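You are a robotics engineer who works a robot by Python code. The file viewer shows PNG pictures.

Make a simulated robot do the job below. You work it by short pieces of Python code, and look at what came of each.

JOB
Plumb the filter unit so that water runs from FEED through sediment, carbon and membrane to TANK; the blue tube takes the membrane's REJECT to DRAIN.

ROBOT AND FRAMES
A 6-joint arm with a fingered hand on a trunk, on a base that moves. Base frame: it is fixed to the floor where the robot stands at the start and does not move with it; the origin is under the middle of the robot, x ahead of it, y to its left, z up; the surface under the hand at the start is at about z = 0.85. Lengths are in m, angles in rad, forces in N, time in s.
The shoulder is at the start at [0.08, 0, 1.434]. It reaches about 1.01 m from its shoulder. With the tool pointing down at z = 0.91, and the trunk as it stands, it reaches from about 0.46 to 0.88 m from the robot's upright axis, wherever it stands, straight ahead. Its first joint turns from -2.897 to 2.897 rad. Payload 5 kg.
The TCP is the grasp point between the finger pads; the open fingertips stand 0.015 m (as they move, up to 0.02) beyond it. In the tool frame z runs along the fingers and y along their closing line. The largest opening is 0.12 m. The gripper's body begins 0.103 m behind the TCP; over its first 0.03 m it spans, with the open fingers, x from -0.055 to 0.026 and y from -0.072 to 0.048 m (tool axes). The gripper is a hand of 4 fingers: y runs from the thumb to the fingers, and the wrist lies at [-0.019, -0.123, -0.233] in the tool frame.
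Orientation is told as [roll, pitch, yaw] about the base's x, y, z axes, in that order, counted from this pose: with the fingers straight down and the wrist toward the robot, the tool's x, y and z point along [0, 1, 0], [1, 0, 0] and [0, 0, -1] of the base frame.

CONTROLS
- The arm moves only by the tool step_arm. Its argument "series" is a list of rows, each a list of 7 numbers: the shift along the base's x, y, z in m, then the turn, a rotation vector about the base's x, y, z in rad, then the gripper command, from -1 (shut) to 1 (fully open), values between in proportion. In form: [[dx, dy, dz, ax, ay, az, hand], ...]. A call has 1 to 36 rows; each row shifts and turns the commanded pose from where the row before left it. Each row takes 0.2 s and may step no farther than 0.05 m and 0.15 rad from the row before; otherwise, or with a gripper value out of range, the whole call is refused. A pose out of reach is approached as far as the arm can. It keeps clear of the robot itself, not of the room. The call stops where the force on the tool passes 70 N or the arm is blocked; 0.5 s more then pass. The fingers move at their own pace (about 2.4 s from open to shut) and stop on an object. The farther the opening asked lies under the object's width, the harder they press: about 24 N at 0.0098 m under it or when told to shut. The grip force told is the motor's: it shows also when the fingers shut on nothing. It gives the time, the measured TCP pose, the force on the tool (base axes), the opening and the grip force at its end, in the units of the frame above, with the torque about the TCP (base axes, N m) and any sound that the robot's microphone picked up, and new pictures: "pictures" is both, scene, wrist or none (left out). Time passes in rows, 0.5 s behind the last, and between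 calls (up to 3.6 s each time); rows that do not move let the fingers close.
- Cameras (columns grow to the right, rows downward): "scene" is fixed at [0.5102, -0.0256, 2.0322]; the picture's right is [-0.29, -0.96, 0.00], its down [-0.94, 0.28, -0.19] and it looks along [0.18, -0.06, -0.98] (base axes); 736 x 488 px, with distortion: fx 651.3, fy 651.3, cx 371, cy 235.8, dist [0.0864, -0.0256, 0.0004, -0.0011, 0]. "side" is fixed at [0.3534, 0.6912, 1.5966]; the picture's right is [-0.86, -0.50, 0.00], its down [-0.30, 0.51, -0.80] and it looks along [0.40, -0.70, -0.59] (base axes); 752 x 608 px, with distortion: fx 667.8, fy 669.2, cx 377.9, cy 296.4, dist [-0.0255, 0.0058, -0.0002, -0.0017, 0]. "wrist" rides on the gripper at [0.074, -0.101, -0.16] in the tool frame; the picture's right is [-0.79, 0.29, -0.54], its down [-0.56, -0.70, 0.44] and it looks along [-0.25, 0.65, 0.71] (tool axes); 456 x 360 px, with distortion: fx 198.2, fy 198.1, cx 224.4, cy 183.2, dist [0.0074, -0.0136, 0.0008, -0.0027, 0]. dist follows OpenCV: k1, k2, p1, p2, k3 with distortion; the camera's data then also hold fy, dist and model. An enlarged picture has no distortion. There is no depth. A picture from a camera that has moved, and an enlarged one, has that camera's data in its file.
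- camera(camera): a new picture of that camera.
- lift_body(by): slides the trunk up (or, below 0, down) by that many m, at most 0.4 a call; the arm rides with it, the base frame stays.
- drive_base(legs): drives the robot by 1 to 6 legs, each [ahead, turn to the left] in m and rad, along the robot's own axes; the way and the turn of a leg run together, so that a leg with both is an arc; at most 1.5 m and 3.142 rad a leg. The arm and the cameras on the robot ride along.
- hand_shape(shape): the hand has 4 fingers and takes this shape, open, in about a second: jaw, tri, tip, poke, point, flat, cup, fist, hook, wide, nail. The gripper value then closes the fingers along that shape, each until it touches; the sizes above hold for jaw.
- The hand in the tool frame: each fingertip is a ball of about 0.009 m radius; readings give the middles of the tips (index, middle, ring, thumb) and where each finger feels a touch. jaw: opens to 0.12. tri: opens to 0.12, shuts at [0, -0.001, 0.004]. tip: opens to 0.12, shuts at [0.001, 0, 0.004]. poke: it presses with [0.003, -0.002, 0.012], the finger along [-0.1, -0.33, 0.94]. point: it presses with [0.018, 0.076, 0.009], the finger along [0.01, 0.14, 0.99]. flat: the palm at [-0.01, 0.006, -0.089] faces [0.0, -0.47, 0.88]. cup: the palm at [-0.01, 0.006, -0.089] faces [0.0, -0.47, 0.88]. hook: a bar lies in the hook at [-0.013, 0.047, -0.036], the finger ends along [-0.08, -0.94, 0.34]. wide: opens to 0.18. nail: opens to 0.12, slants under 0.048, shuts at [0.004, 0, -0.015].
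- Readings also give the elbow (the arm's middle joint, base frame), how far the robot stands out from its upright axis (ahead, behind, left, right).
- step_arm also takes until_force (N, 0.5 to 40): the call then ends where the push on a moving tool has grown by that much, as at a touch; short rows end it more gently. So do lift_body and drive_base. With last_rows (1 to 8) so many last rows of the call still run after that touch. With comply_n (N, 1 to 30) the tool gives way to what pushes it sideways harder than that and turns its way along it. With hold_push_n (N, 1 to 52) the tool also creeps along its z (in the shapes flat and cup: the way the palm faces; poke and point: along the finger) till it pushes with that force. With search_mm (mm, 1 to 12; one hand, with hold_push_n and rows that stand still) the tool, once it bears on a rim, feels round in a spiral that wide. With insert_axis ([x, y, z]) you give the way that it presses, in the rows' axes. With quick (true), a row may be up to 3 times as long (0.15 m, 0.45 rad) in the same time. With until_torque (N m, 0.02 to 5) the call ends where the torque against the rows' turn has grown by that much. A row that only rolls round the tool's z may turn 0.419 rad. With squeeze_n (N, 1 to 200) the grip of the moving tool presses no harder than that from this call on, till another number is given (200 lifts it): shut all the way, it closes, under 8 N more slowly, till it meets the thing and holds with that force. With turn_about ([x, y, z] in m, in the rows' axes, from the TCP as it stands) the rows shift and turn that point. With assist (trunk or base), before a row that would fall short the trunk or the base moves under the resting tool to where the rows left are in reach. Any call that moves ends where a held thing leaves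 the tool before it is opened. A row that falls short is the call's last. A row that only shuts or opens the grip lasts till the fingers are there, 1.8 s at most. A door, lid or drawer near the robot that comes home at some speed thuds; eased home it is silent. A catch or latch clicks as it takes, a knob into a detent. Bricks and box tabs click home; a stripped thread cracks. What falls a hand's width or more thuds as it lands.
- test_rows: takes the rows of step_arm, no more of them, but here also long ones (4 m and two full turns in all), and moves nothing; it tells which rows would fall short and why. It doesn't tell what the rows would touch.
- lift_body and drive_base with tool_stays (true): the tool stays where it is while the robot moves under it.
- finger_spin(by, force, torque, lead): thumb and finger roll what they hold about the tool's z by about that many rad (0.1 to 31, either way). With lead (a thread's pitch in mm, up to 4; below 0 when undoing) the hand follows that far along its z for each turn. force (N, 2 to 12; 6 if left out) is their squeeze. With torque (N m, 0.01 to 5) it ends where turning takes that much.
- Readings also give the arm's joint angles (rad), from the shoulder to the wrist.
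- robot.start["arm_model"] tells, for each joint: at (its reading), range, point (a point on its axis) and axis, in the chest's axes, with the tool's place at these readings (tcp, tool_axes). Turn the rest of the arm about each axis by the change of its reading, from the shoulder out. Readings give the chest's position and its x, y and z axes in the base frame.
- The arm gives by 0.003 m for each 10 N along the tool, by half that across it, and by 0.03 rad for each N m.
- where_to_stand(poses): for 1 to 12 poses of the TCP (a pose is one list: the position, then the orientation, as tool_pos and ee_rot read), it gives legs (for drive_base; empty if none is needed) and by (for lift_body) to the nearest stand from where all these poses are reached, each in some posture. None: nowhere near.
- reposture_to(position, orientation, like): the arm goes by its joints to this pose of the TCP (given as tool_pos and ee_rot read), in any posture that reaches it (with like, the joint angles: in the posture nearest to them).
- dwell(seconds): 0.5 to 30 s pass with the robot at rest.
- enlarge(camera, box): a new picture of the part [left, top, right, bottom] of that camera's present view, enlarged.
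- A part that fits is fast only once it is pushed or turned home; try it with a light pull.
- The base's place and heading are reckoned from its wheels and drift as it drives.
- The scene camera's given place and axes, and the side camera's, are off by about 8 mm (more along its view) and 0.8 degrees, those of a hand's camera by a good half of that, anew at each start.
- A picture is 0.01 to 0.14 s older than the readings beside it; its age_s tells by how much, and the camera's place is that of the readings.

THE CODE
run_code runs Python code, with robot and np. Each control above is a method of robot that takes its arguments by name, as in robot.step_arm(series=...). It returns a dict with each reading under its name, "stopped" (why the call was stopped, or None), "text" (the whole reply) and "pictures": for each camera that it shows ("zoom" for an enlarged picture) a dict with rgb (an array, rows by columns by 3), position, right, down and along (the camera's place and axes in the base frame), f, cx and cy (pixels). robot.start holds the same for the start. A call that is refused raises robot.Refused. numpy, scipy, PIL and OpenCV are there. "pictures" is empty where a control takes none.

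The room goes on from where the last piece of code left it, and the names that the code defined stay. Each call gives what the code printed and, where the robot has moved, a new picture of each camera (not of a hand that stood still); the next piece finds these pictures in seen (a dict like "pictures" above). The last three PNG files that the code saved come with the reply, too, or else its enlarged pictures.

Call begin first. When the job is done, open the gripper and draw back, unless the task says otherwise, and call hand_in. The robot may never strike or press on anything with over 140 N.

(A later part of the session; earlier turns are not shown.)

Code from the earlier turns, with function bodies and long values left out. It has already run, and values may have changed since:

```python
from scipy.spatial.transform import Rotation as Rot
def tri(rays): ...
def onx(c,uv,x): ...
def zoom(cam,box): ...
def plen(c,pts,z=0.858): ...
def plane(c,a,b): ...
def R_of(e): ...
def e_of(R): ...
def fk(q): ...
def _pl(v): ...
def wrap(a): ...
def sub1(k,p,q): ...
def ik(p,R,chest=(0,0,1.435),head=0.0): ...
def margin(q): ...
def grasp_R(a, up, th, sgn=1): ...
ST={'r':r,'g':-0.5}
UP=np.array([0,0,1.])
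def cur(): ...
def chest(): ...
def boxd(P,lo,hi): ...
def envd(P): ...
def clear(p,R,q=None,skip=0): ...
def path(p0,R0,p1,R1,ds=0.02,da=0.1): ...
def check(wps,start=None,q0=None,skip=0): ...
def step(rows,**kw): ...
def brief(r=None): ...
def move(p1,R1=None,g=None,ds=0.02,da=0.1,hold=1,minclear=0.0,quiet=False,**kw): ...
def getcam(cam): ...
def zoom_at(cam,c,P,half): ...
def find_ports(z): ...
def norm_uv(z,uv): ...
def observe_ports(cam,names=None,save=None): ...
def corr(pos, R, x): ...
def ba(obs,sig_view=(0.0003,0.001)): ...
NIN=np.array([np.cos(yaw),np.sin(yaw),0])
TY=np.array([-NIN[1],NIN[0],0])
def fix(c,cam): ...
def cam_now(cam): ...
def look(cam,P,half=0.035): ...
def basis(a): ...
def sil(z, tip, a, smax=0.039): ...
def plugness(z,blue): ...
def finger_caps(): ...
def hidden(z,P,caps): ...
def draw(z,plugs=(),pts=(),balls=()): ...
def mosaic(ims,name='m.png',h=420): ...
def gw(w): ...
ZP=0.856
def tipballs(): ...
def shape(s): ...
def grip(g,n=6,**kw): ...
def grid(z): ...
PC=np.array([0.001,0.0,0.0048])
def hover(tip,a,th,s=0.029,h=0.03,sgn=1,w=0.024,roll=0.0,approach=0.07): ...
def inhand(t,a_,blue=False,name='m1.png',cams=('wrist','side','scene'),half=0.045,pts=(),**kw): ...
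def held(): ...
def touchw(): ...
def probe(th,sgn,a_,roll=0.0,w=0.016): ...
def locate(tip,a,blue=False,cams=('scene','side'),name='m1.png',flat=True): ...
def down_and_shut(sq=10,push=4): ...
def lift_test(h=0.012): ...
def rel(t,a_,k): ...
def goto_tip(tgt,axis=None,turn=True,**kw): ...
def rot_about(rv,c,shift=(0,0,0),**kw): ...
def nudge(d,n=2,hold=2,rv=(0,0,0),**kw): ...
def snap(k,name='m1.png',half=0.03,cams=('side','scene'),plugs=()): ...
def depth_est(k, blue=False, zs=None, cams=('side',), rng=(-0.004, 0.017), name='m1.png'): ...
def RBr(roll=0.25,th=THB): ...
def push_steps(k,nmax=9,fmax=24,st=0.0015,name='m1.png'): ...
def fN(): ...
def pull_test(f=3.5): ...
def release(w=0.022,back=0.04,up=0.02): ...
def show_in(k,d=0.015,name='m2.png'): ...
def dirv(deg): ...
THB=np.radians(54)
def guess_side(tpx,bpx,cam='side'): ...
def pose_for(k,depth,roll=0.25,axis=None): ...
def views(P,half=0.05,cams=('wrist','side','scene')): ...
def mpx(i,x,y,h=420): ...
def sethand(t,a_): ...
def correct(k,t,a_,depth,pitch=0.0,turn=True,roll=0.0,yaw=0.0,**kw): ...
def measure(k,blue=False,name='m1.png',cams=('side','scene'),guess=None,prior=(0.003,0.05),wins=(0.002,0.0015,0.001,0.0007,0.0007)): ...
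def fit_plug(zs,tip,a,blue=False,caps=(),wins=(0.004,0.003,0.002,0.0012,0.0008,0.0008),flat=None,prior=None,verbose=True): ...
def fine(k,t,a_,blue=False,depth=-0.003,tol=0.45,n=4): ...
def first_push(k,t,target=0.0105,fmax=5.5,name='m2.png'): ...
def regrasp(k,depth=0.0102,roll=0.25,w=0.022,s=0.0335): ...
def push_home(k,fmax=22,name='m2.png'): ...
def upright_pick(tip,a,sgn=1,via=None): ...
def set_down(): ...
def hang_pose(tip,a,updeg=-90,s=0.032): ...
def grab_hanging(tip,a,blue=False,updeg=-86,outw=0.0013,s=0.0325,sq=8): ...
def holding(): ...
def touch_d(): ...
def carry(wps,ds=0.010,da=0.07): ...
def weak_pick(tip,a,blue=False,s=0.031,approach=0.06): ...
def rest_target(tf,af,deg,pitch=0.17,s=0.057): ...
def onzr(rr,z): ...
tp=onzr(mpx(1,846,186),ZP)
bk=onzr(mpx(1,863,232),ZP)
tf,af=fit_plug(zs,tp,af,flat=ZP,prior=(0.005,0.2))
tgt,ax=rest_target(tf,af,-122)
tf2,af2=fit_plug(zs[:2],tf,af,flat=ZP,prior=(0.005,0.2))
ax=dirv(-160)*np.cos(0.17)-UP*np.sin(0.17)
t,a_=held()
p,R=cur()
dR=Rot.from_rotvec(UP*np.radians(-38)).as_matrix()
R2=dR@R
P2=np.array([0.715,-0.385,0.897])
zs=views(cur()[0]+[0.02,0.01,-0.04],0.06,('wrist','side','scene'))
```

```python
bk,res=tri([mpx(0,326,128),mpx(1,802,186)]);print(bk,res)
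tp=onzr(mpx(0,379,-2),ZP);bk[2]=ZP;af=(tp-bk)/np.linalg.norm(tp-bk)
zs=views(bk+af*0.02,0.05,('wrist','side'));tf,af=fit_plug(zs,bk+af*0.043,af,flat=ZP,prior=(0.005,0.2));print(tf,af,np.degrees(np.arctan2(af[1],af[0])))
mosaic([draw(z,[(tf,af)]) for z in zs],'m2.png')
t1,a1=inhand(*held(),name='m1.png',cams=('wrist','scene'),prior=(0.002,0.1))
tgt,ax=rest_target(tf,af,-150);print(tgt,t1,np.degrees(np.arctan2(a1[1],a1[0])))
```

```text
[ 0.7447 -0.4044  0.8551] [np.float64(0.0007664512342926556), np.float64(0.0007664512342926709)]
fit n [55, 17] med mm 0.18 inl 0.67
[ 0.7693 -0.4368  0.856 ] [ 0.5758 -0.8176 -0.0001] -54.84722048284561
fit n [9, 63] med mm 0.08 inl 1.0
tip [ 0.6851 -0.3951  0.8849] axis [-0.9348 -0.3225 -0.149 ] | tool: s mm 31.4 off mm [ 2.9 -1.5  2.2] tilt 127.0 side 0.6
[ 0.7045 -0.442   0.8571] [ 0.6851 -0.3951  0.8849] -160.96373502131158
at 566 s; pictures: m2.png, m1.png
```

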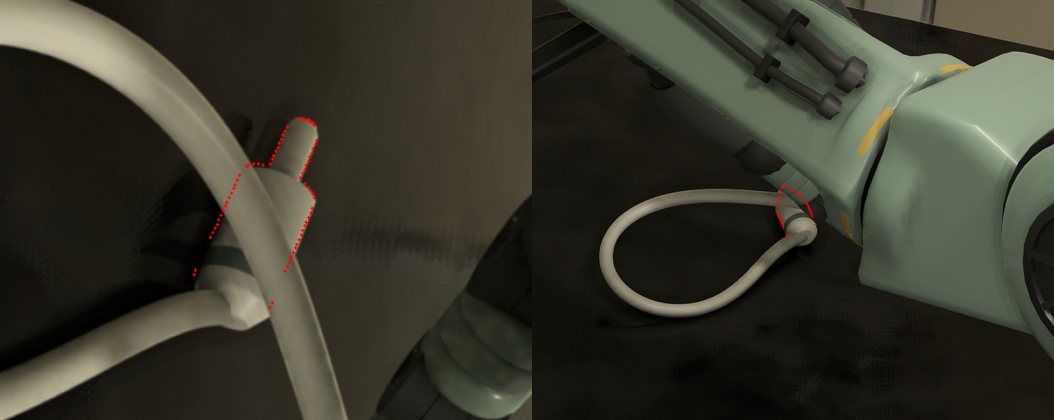

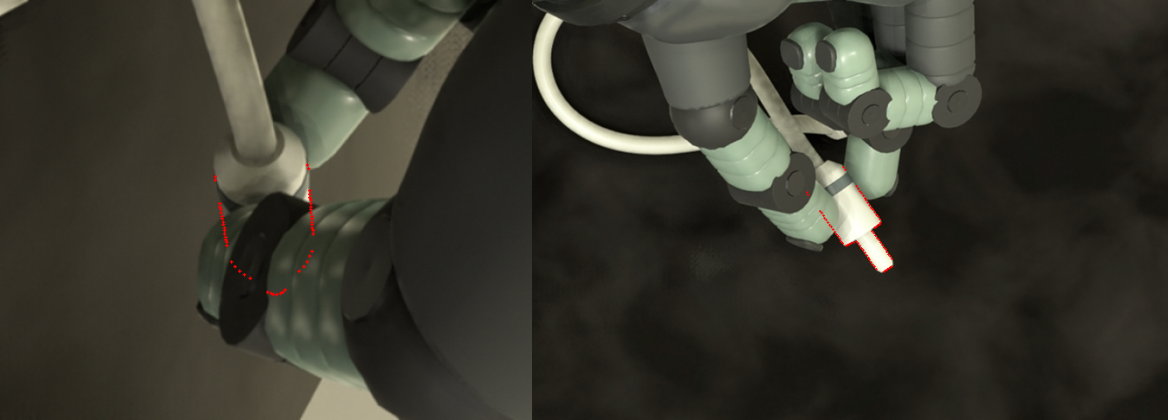

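```python
def over_support(tf,af,deg,h,blue=False,cams=('wrist',)):
    tgt,ax=rest_target(tf,af,deg);goto_tip(tgt+UP*h,axis=ax,ds=0.005,da=0.05,quiet=True,minclear=-0.005)
    zs=views(tf-af*0.025,0.05,('wrist','side','scene'));tf2,af2=fit_plug([z for z in zs if z['cam'] in cams],tf,af,blue=blue,flat=ZP,prior=(0.005,0.2),caps=finger_caps());print('free plug moved',((tf2-tf)*1e3).round(1),'holding',holding(),ST['r']['gripper_force'])
    mosaic([draw(z,[(tf2,af2),held()]) for z in zs],'m1.png');return tf2,af2
tf,af=over_support(tf,af,-161,0.014)
```

```text
fit n [5] med mm 0.07 inl 0.8
free plug moved [-0.6 -3.7 -0. ] holding True 4.0
at 569 s; pictures: scene, wrist, side, m1.png
```

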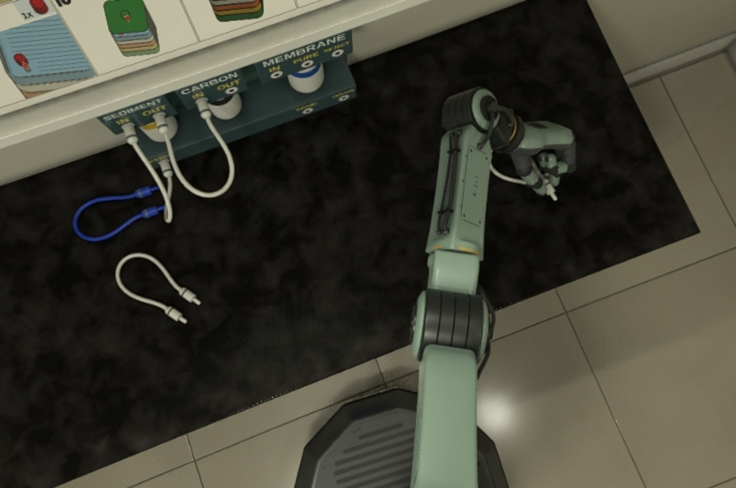

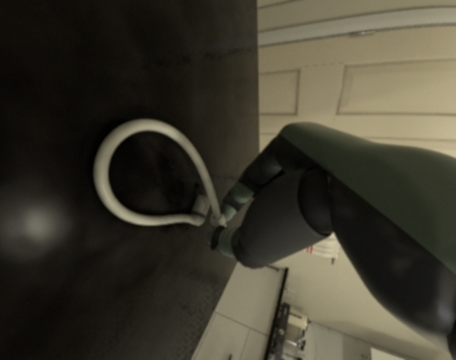

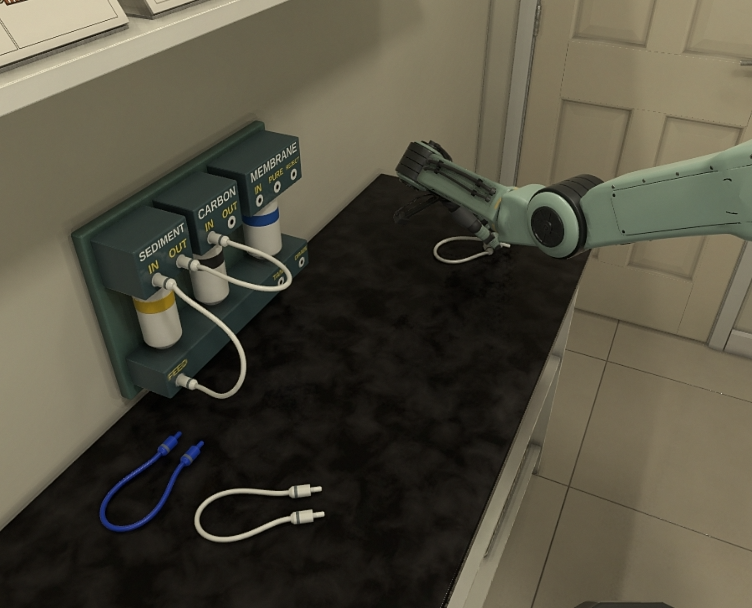

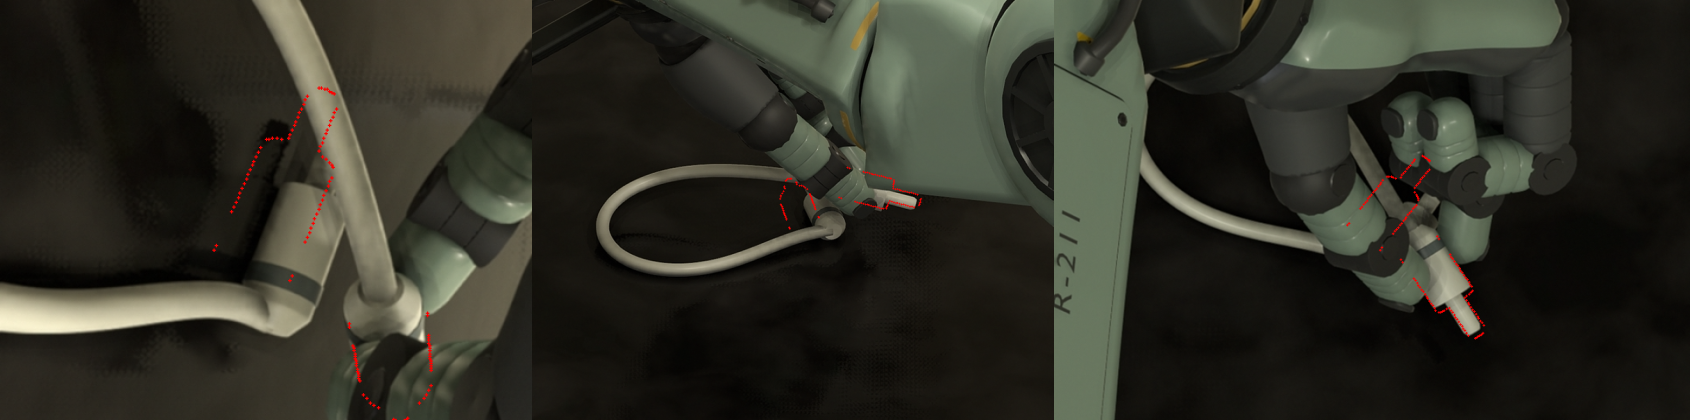

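```python
bk,res=tri([mpx(0,272,318),mpx(1,831,230)]);print(bk,res);bk[2]=ZP
zs=ST['zs'];tf,af=fit_plug(zs[:2],bk+af*0.043,af,flat=ZP,prior=(0.003,0.15),wins=(0.002,0.001,0.001));print(tf,af,np.degrees(np.arctan2(af[1],af[0])))
mosaic([draw(z,[(tf,af)]) for z in zs],'m2.png')
t1,a1=inhand(*held(),name='m1.png',cams=('wrist','scene','side'),prior=(0.002,0.1))
def crossing(t1,a1,tf,af):
    s=np.linalg.solve(np.array([-a1[:2],af[:2]]).T,(tf-t1)[:2]);return s
print('crossing s held, s free',crossing(t1,a1,tf,af))
```

```text
[ 0.7334 -0.4113  0.8559] [np.float64(0.000865815390667516), np.float64(0.00086581539066733)]
fit n [45, 29] med mm 0.29 inl 0.68
[ 0.7575 -0.4443  0.856 ] [ 0.5836 -0.812  -0.0004] -54.29263831374252
fit n [10, 63, 41] med mm 0.11 inl 1.0
tip [ 0.6998 -0.4311  0.8697] axis [-0.9405 -0.2861 -0.1831] | tool: s mm 29.9 off mm [ 4.1 -0.4  3. ] tilt 125.9 side -1.3
crossing s held, s free [0.0422 0.031 ]
at 569 s; pictures: m2.png, m1.png
```

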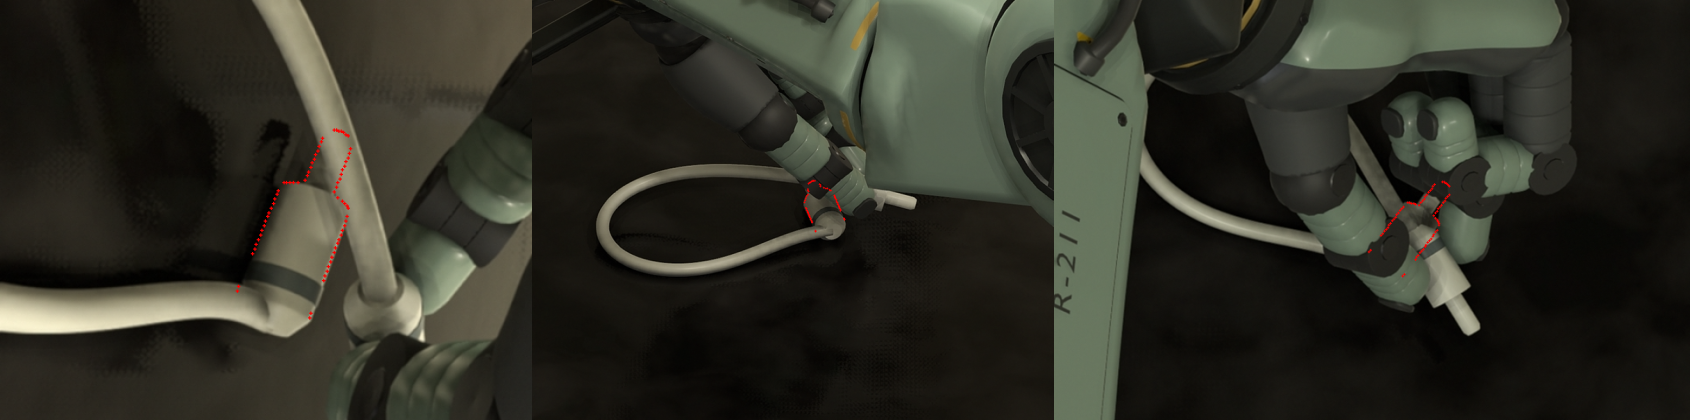

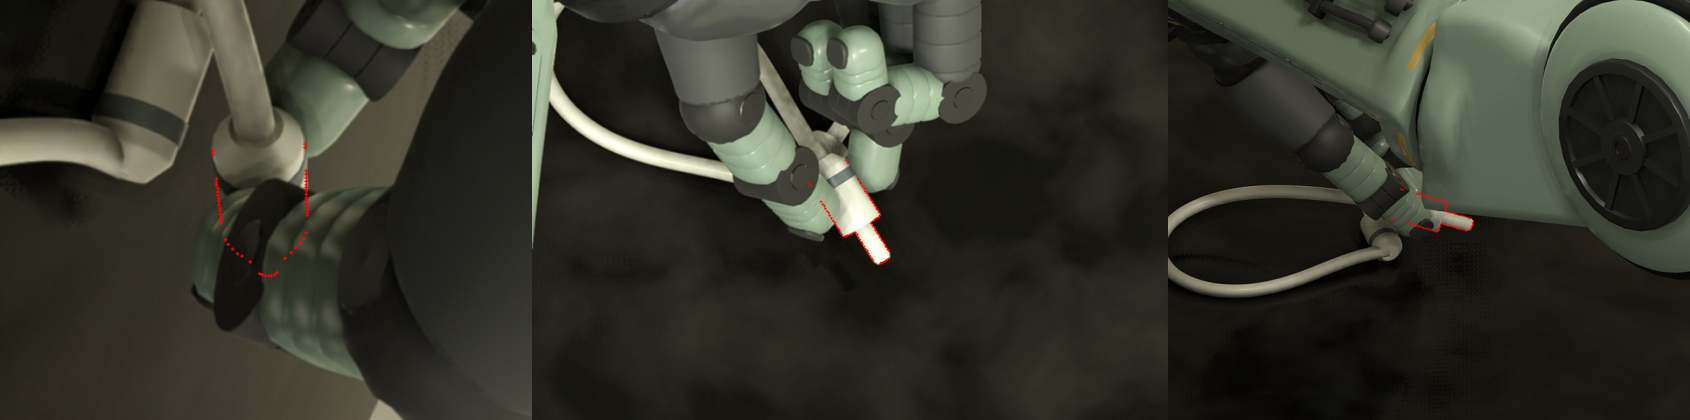

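```python
fw=a1*[1,1,0];fw/=np.linalg.norm(fw)
nudge(fw*0.005-UP*0.0115,n=3,hold=1);print(holding())
nudge(fw*0.009-UP*0.001,n=3,hold=2);print(holding(),ST['r']['width'])
tg=t1+fw*0.014-UP*0.016
grip(gw(0.024),n=4);p,R=cur();move(p+UP*0.04,ds=0.008,quiet=True,minclear=-0.005)
move(p+UP*0.10+np.array([0.0,0.10,0]),Rot.from_rotvec(UP*1.0).as_matrix()@R,quiet=True,hold=2)
tg[2]=0.8515;tip,a=locate(tg,fw*np.cos(0.28)-UP*np.sin(0.28),flat=False);print(np.degrees(np.arcsin(a[2])),tip-a*0.033)
```

```text
asked [ -4.9  -1.1 -11.5] got [ -3.5  -0.3 -11.3] F [0.5, -0.5, 0.6] gf 4.9  
True
asked [-8.8 -1.9 -1. ] got [-10.2  -1.5  -1.2] F [0.06, 0.1, -0.02] gf 4.2  
True 0.0098
fit n [75, 77] med mm 0.1 inl 1.0
plug [ 0.6842 -0.4343  0.8508] [-0.937  -0.2086 -0.2801] dir -167.4
-16.26793078536782 [ 0.7152 -0.4274  0.86  ]
at 577 s; pictures: scene, wrist, side, m1.png
```

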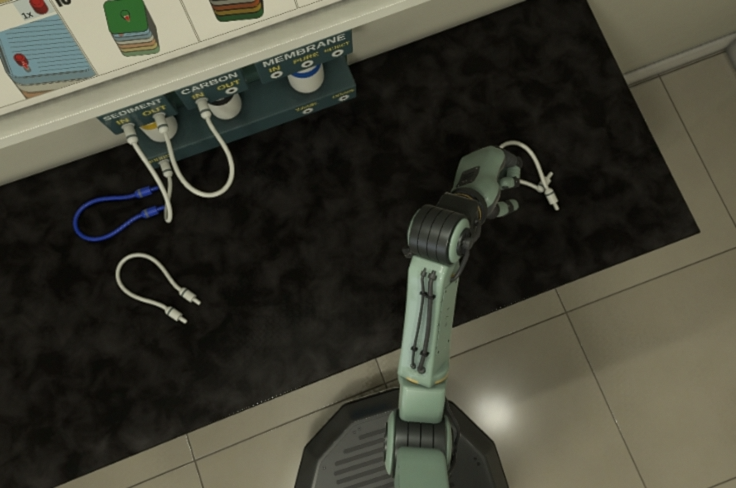

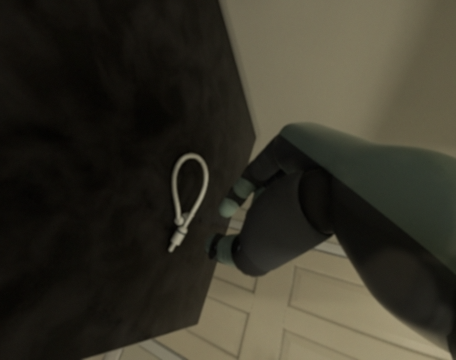

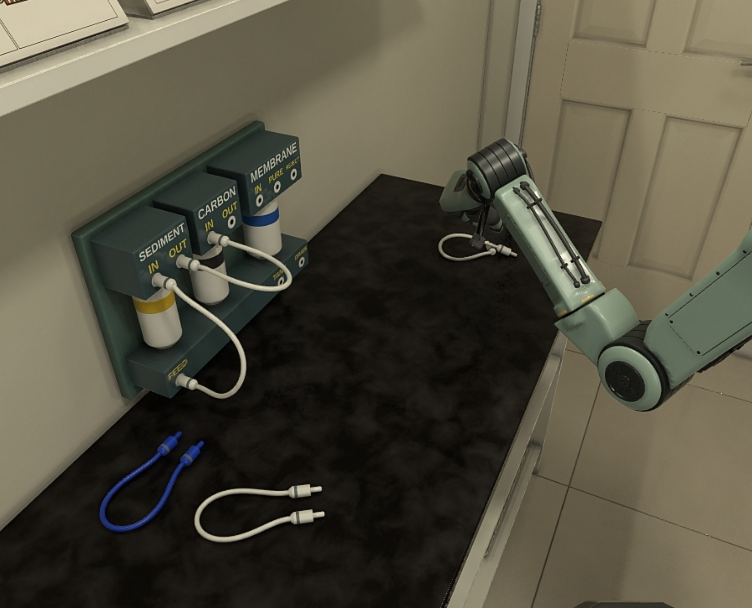

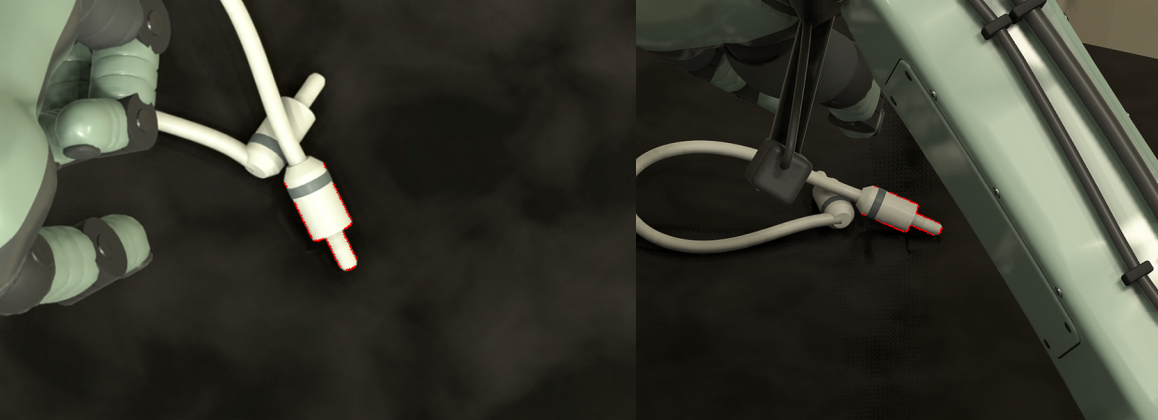

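```python
def raised_pick(tip,a,blue=False):
    Rg=grasp_R(a,Rot.from_rotvec(a*0.03).apply(UP),THB,-1);G=tip-a*0.033;pg=G-Rg@PC
    print(check([(pg+UP*0.05,Rg),(pg+UP*0.003,Rg)],skip=2))
    move(pg+UP*0.05,Rg,g=gw(0.023),quiet=True);move(pg+UP*0.007,Rg,hold=2,ds=0.01,quiet=True)
    r=step([[0,0,-0.0012,0,0,0,ST['g']]]*9,until_force=2);p,R=cur();print('down: pinch',p+R@PC,touchw(),bool(r['stopped']))
    r=step([[0,0,0.0005,0,0,0,ST['g']]]+[[0,0,0,0,0,0,-1]]*6,squeeze_n=12);brief()
    lift_test(0.02);print(holding(),holding() and touch_d())
    return inhand(tip+UP*0.02,a,blue=blue,name='m2.png',cams=('side','scene','wrist'),prior=(0.002,0.1))
t1,a1=raised_pick(tip,a)
```

```text
{'ok': True, 'margin': 0.35, 'clear': (0.0203, 'h3/counter'), 'q': array([ 0.44,  0.79,  0.  ,  0.74, -0.91, -1.57,  0.72])}
down: pinch [ 0.7152 -0.4291  0.8611] [None, None, None, [0.706, -0.4062, 0.8497]] True
t 586.0 pos [0.7162, -0.4279, 0.8646] rot [-0.655, -0.032, -1.36] F [0.2, 0.0, 0.18] T [-0.02, 0.01, -0.01] w 0.0116 gf 11.7 stop None {'touch': [[0.0009, 0.0099, 0.004], None, None, [-0.001, -0.0055, 0.0027]]}
t 588.9 pos [0.716, -0.4271, 0.8853] rot [-0.663, -0.027, -1.36] F [-0.17, 0.36, 0.18] T [0.02, 0.0, -0.01] w 0.0116 gf 11.8 stop None {'touch': [[0.0011, 0.009, 0.0039], None, None, [-0.0011, -0.0059, 0.0028]]}
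pinch [ 0.7139 -0.4277  0.8809] [[0.7164, -0.4363, 0.8818], None, None, [0.7122, -0.4219, 0.8836]]
True 2.0
fit n [0, 62, 9] med mm 0.09 inl 1.0
tip [ 0.6847 -0.4334  0.8731] axis [-0.937  -0.2067 -0.2818] | tool: s mm 30.8 off mm [-0.8 -0.7 -0.5] tilt 125.6 side -0.1
at 589 s; pictures: scene, wrist, side, m2.png
```

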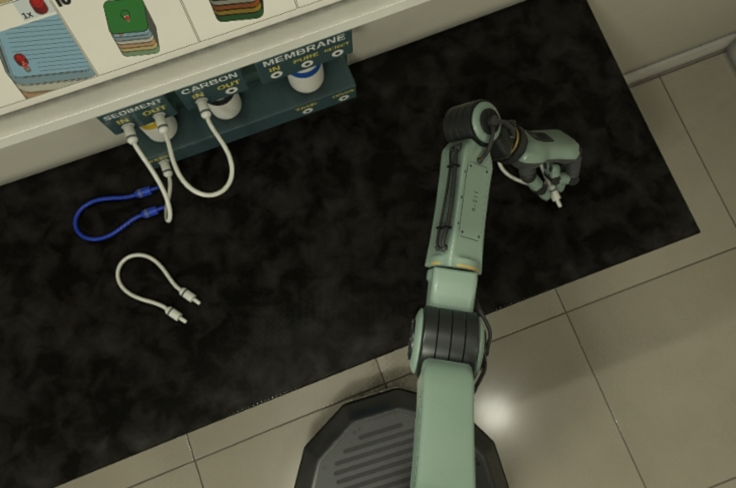

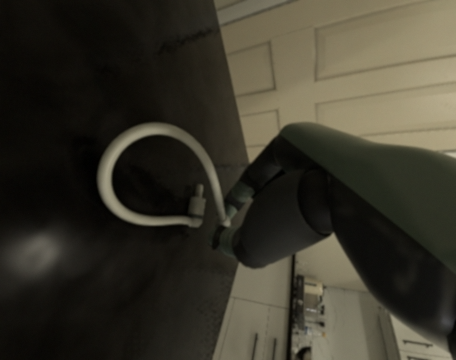

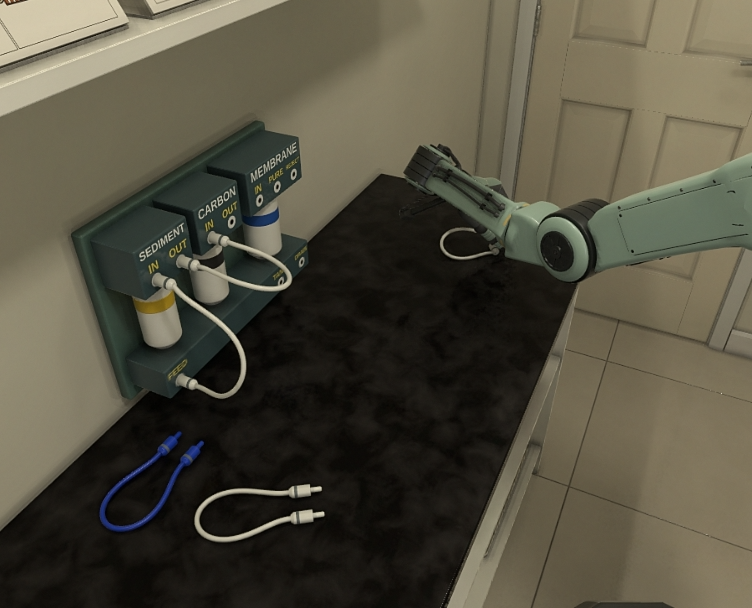

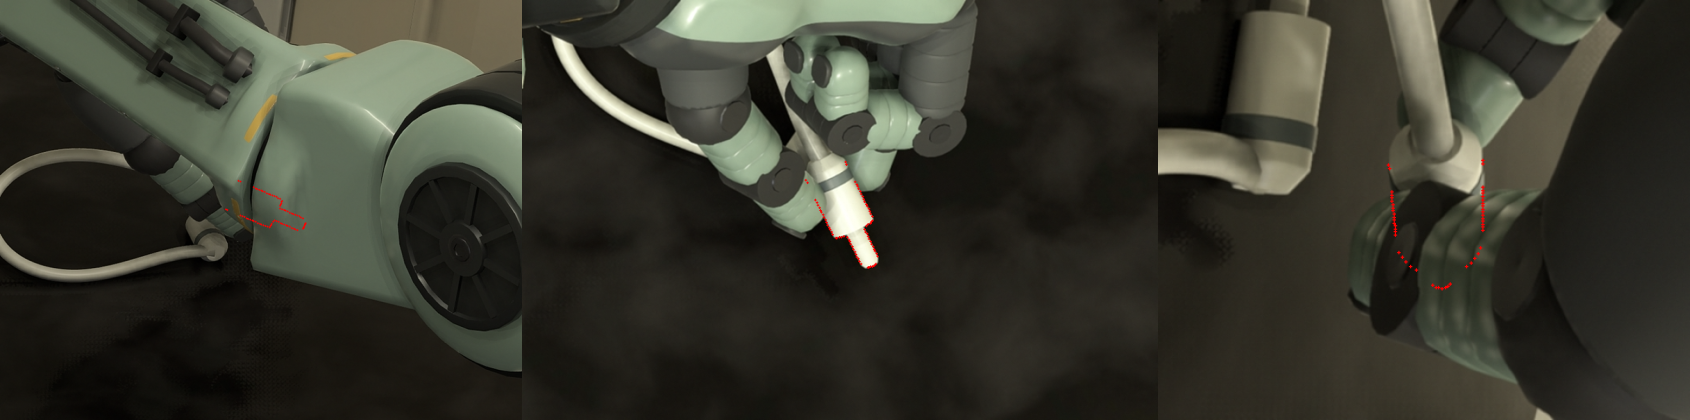

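```python
k='CO';P2,R2=pose_for(k,-0.014,roll=0.27);p,R=cur()
def RBd(deg,th=THB): return grasp_R(dirv(deg),UP,th,-1)
wps=[(np.array([0.72,-0.40,0.98]),RBd(-135,0.75)),(np.array([0.76,-0.30,1.13]),RBd(-80)),(P2-NIN*0.04-TY*0.14+UP*0.03,R2),(P2-TY*0.08,R2),(P2,R2)]
if carry(wps):
    r=robot.dwell(seconds=1);ST['r']=r
    t,a_=measure(k,prior=(0.004,0.1),wins=(0.003,0.002,0.0015,0.001,0.0007))
```

```text
{'ok': True, 'margin': 0.38, 'clear': (0.0351, 'h0/unit'), 'q': array([ 0.21,  0.56,  0.  ,  1.65,  1.06, -1.4 , -1.78])}
t 606.8 pos [0.9177, 0.0627, 1.1007] rot [-0.95, -0.261, 1.658] F [-0.24, 0.06, -0.38] T [0.0, -0.03, 0.03] w 0.0094 gf 5.6 stop None {'touch': [[0.001, 0.0079, 0.0038], None, None, [-0.0001, -0.0069, 0.0046]]}
fit n [39, 8] med mm 0.05 inl 0.98
{'depth': -10.3, 'left': -0.9, 'up': 1.8, 'yaw': -4.2, 'pitch': 4.4} gf 4.8 w 0.0094
at 609 s; pictures: scene, wrist, side, m1.png
```

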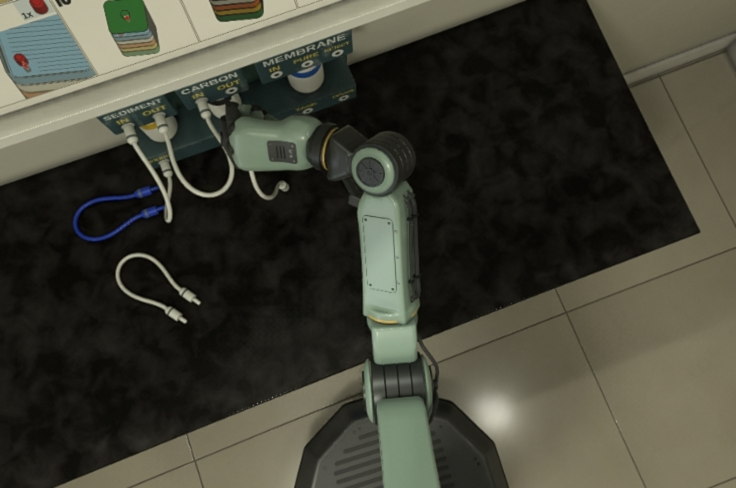

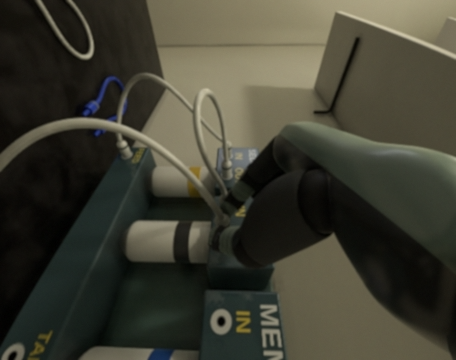

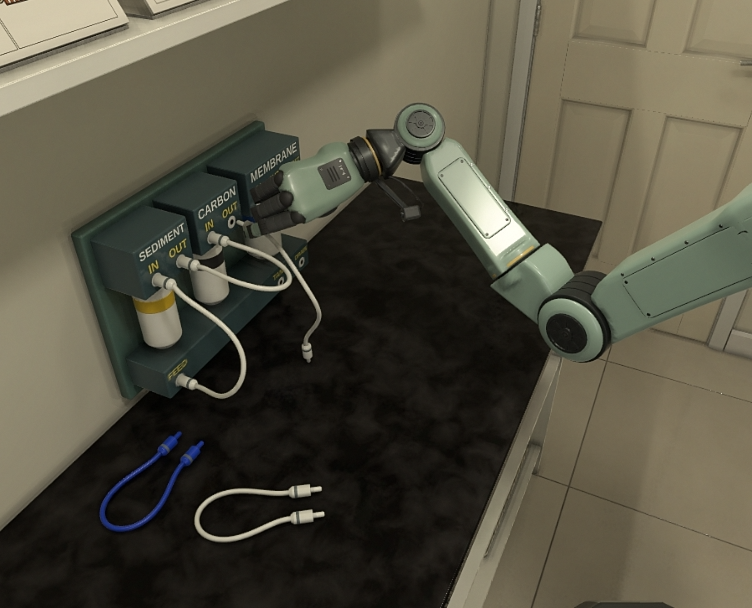

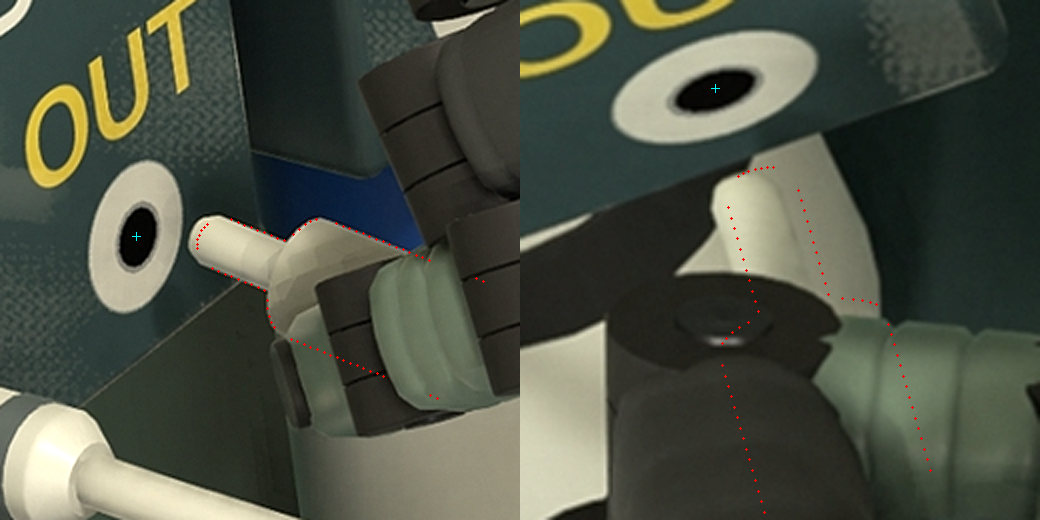

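```python
tp,res=tri([mpx(0,201,238,520),mpx(1,741,184,520)]);print(res,rel(tp,NIN,k))
a0=NIN*np.cos(0.09)+UP*np.sin(0.09)
t,a_=measure(k,guess=(tp,a0),prior=(0.002,0.08),wins=(0.001,0.001,0.0007),name='m2.png')
g_=correct(k,t,a_,-0.004,pitch=np.radians(1.5));t,a_=measure(k,guess=g_,prior=(0.002,0.05),wins=(0.0015,0.001,0.0007))
```

```text
[np.float64(0.00016810279943201695), np.float64(0.00016810279943201177)] {'depth': np.float64(-10.6), 'left': np.float64(0.7), 'up': np.float64(2.7), 'yaw': np.float64(-0.0), 'pitch': np.float64(0.0)}
fit n [48, 18] med mm 0.05 inl 0.92
{'depth': -10.7, 'left': 0.5, 'up': 3.4, 'yaw': -1.6, 'pitch': 7.1} gf 4.8 w 0.0094
asked [ 6.9 -1.6  0.3] got [ 7.5 -2.1  1.6] F [-0.02, -0.09, -0.45] gf 6.1  
fit n [41, 4] med mm 0.03 inl 1.0
{'depth': -4.3, 'left': -0.2, 'up': 0.9, 'yaw': 1.6, 'pitch': 2.8} gf 6.1 w 0.0102
at 612 s; pictures: scene, wrist, side, m2.png, m1.png
```

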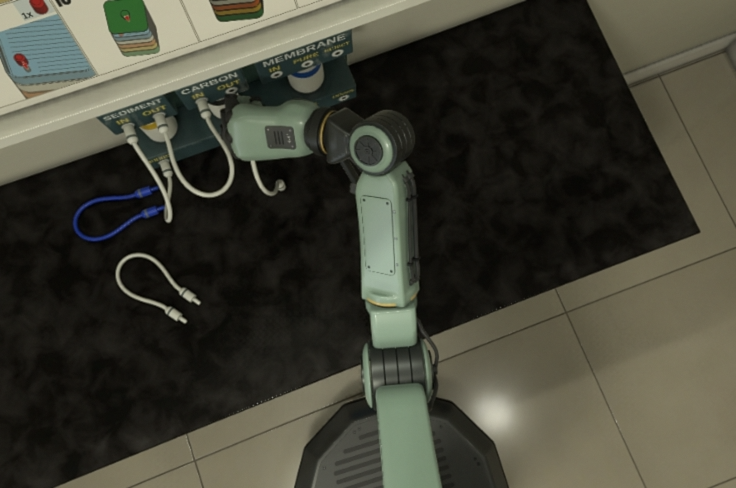

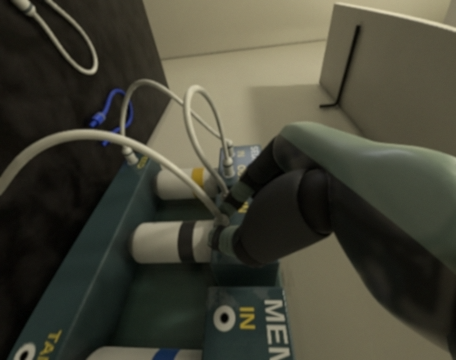

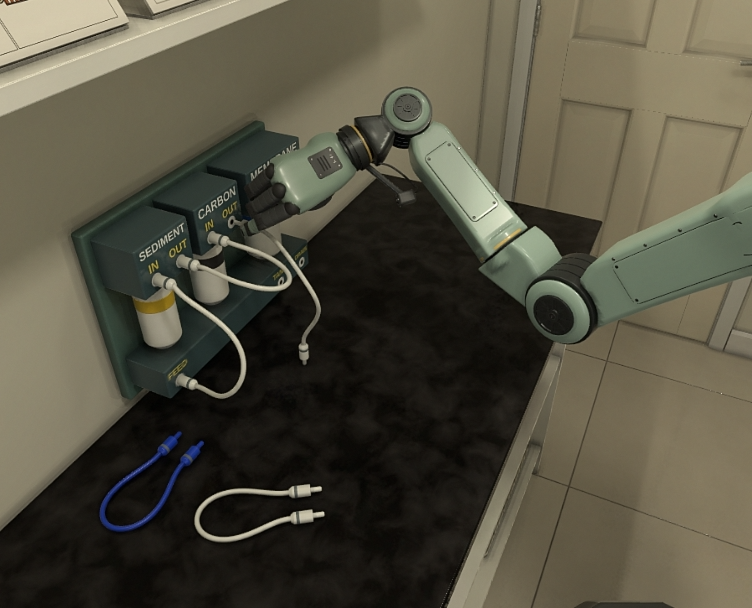

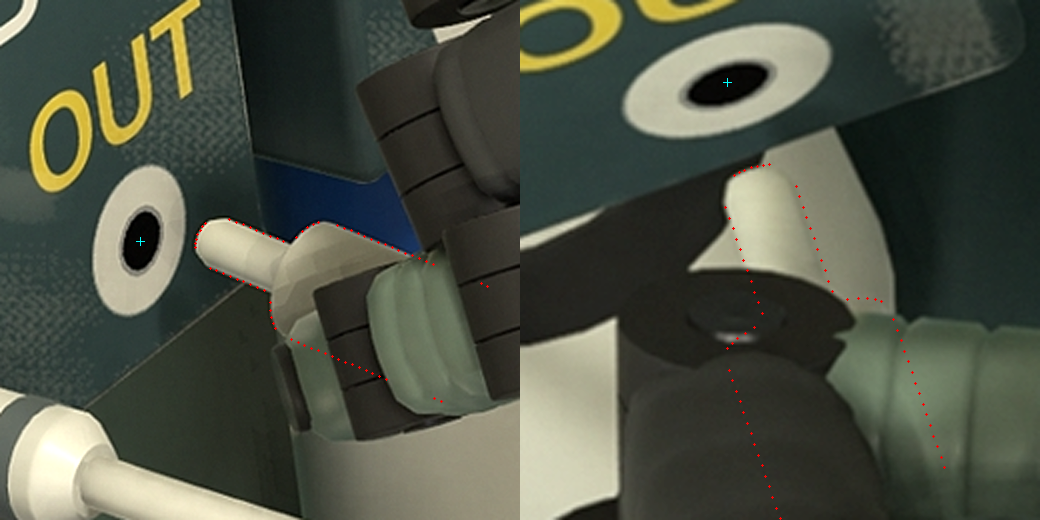

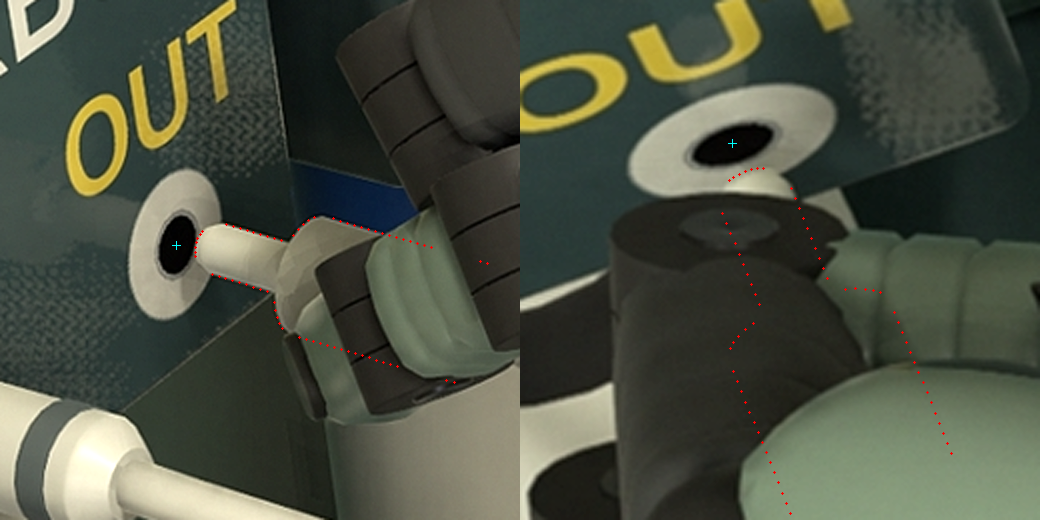

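```python
import inspect
ok,t,a_=fine(k,t,a_);print(ok)
```

```text
asked [ 1.3  0.2 -0.9] got [ 2.5  0.3 -1.3] F [-0.33, -0.12, -0.41] gf 6.1  
fit n [41, 9] med mm 0.05 inl 1.0
{'depth': -2.7, 'left': 0.1, 'up': 0.3, 'yaw': 1.6, 'pitch': 3.1} gf 6.1 w 0.0103
True
at 614 s; pictures: scene, wrist, side, m1.png
```

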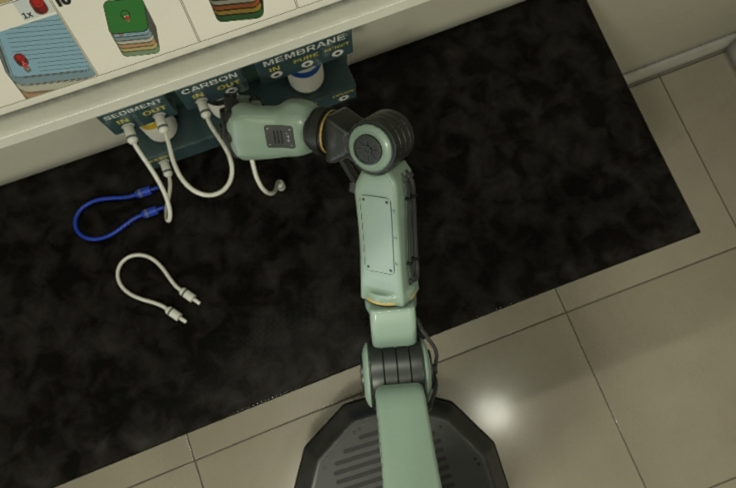

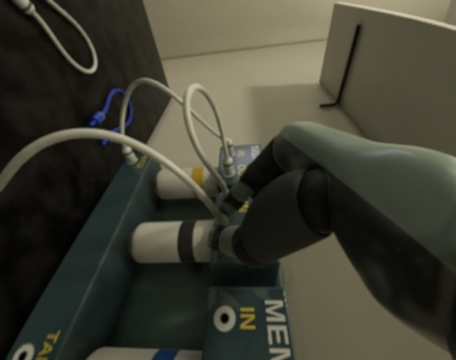

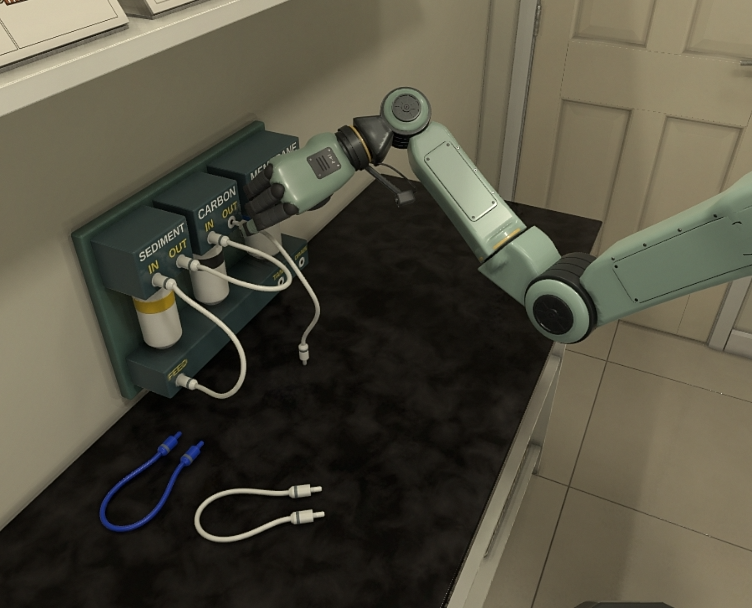

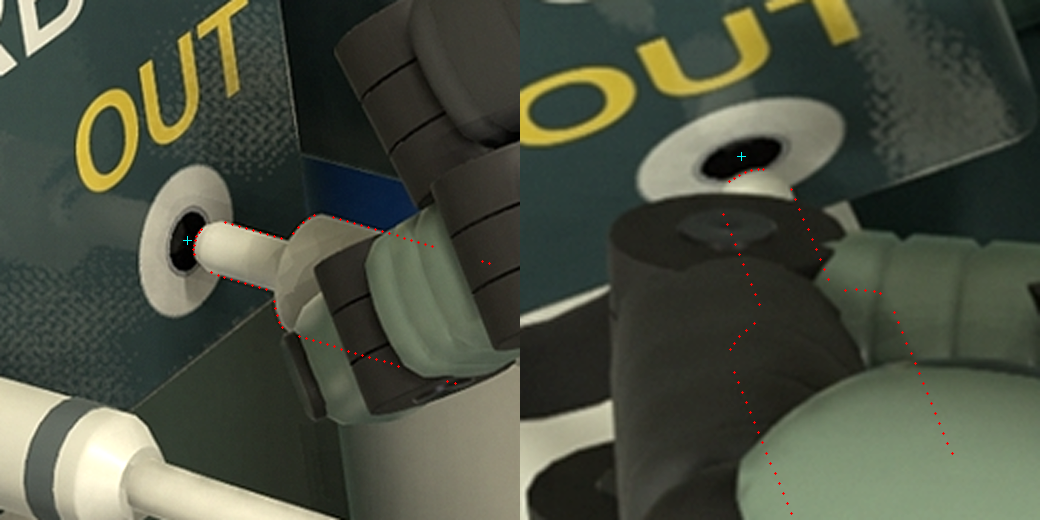

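```python
est=first_push(k,t);print(est)
```

```text
asked [2. 0. 0.] got [1.3 0.6 0.6] F [-0.55, 0.27, -0.51] gf 6.4  
    est depth -0.9 [[0.0005, 0.0099, 0.0036], None, None, [0.0, -0.0061, 0.0023]] 
asked [2. 0. 0.] got [ 1.3 -1.2 -0.9] F [-0.22, 0.29, -0.4] gf 6.3  
    est depth 1.2 [[0.0013, 0.0088, 0.0039], None, None, [-0.0002, -0.0058, 0.0039]] 
asked [2. 0. 0.] got [2.5 1.6 2. ] F [-1.0, 0.54, -0.59] gf 5.7  
    est depth 2.8 [[0.0009, 0.0088, 0.0036], None, None, [0.0005, -0.006, 0.0027]] 
asked [2. 0. 0.] got [ 0.5 -1.5  0.4] F [-2.12, 0.2, -0.62] gf 12.1  
    est depth 4.2 [[0.0006, 0.0083, 0.0045], None, None, [-0.0008, -0.0061, 0.0036]] 
asked [2. 0. 0.] got [ 1.1  1.1 -1.3] F [-4.42, -0.27, -0.31] gf 11.8  
    est depth 4.9 [[0.001, 0.0089, 0.0032], None, None, [-0.0008, -0.0059, 0.0029]] 
asked [2. 0. 0.] got [ 2.8 -0.9 -0.3] F [-2.88, 0.18, -0.71] gf 12.3  
    est depth 7.8 [[0.002, 0.0088, 0.0039], None, None, [-0.0002, -0.0062, 0.0025]] 
asked [2. 0. 0.] got [ 2.2  1.1 -0.2] F [-4.18, 0.03, -0.5] gf 12.2  
    est depth 9.0 [[0.0018, 0.0091, 0.0036], None, None, [-0.0004, -0.0058, 0.0034]] 
asked [2. 0. 0.] got [-0.7 -0.3  0.5] F [-6.72, 0.14, -0.61] gf 11.6  
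    est depth 9.6 [[0.001, 0.0095, 0.0041], None, None, [-0.0007, -0.006, 0.0036]] 
0.009633311977732728
at 624 s; pictures: scene, wrist, side, m2.png
```

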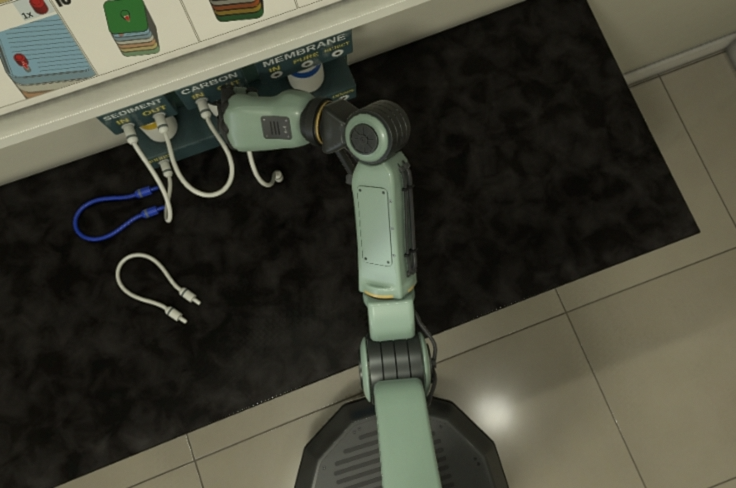

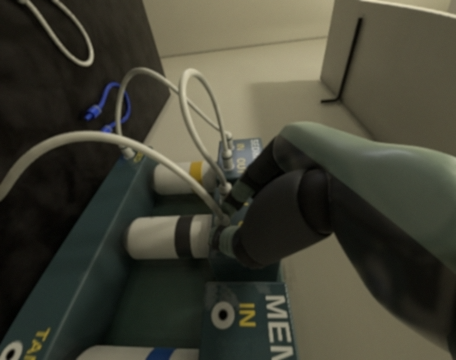

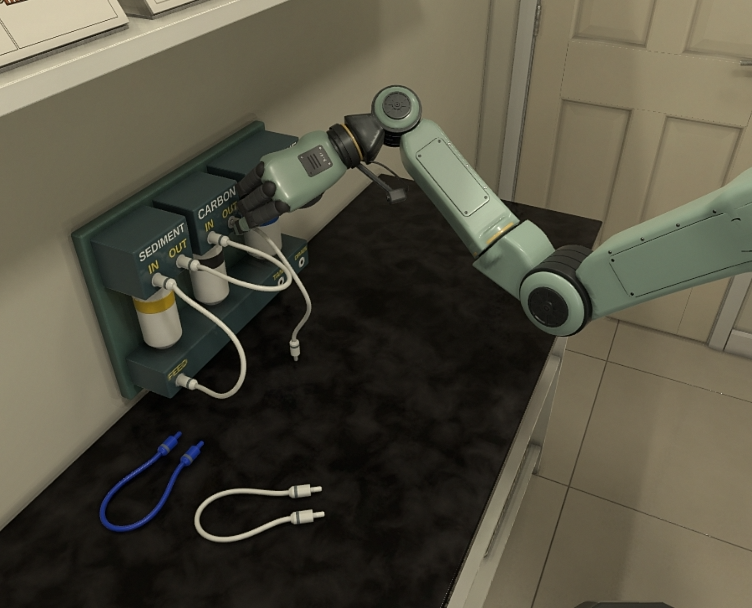

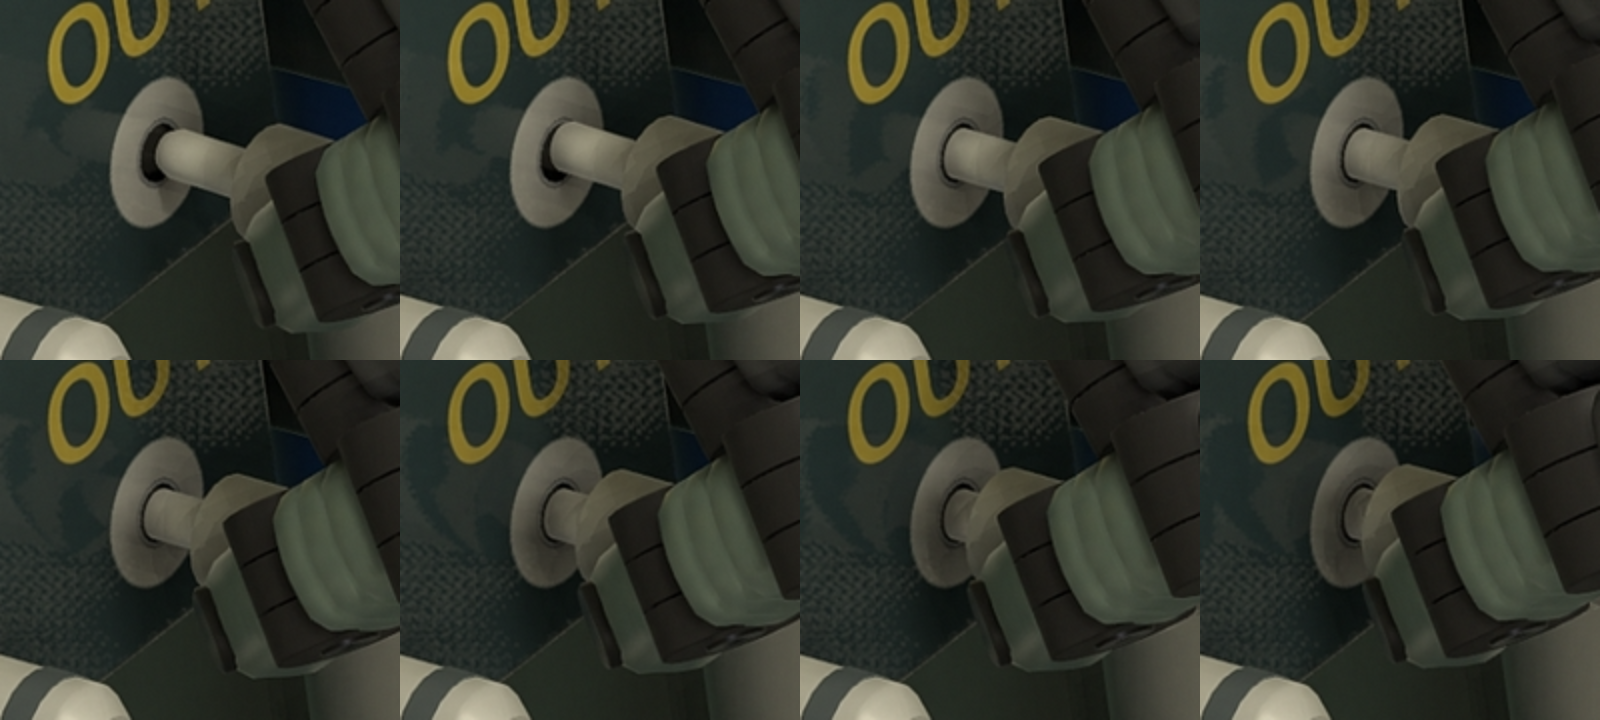

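```python
r=regrasp(k,depth=0.0098);print(holding() and touch_d())
```

```text
asked [-3.4  0.  -0. ] got [ 0.9 -0.4 -1.1] F [-1.0, -0.6, 0.4] gf 6.7  
err mm [-1.2  0.8 -1. ] deg [0.31 0.42 0.06] | t 627.7 pos [0.9381, 0.066, 1.101] rot [-0.883, -0.256, 1.651] F [0.32, -0.03, 0.59] T [-0.02, -0.02, 0.0] w 0.0202 gf 0.1 stop None {}
t 629.9 pos [0.9385, 0.0656, 1.1013] rot [-0.883, -0.256, 1.649] F [0.55, -0.72, 0.28] T [0.02, 0.01, -0.02] w 0.0096 gf 23.8 stop None {'touch': [[0.0025, 0.0067, 0.0044], None, None, [0.0003, -0.0067, 0.0029]]}
3.3
at 630 s; pictures: scene, wrist, side, m1.png
```

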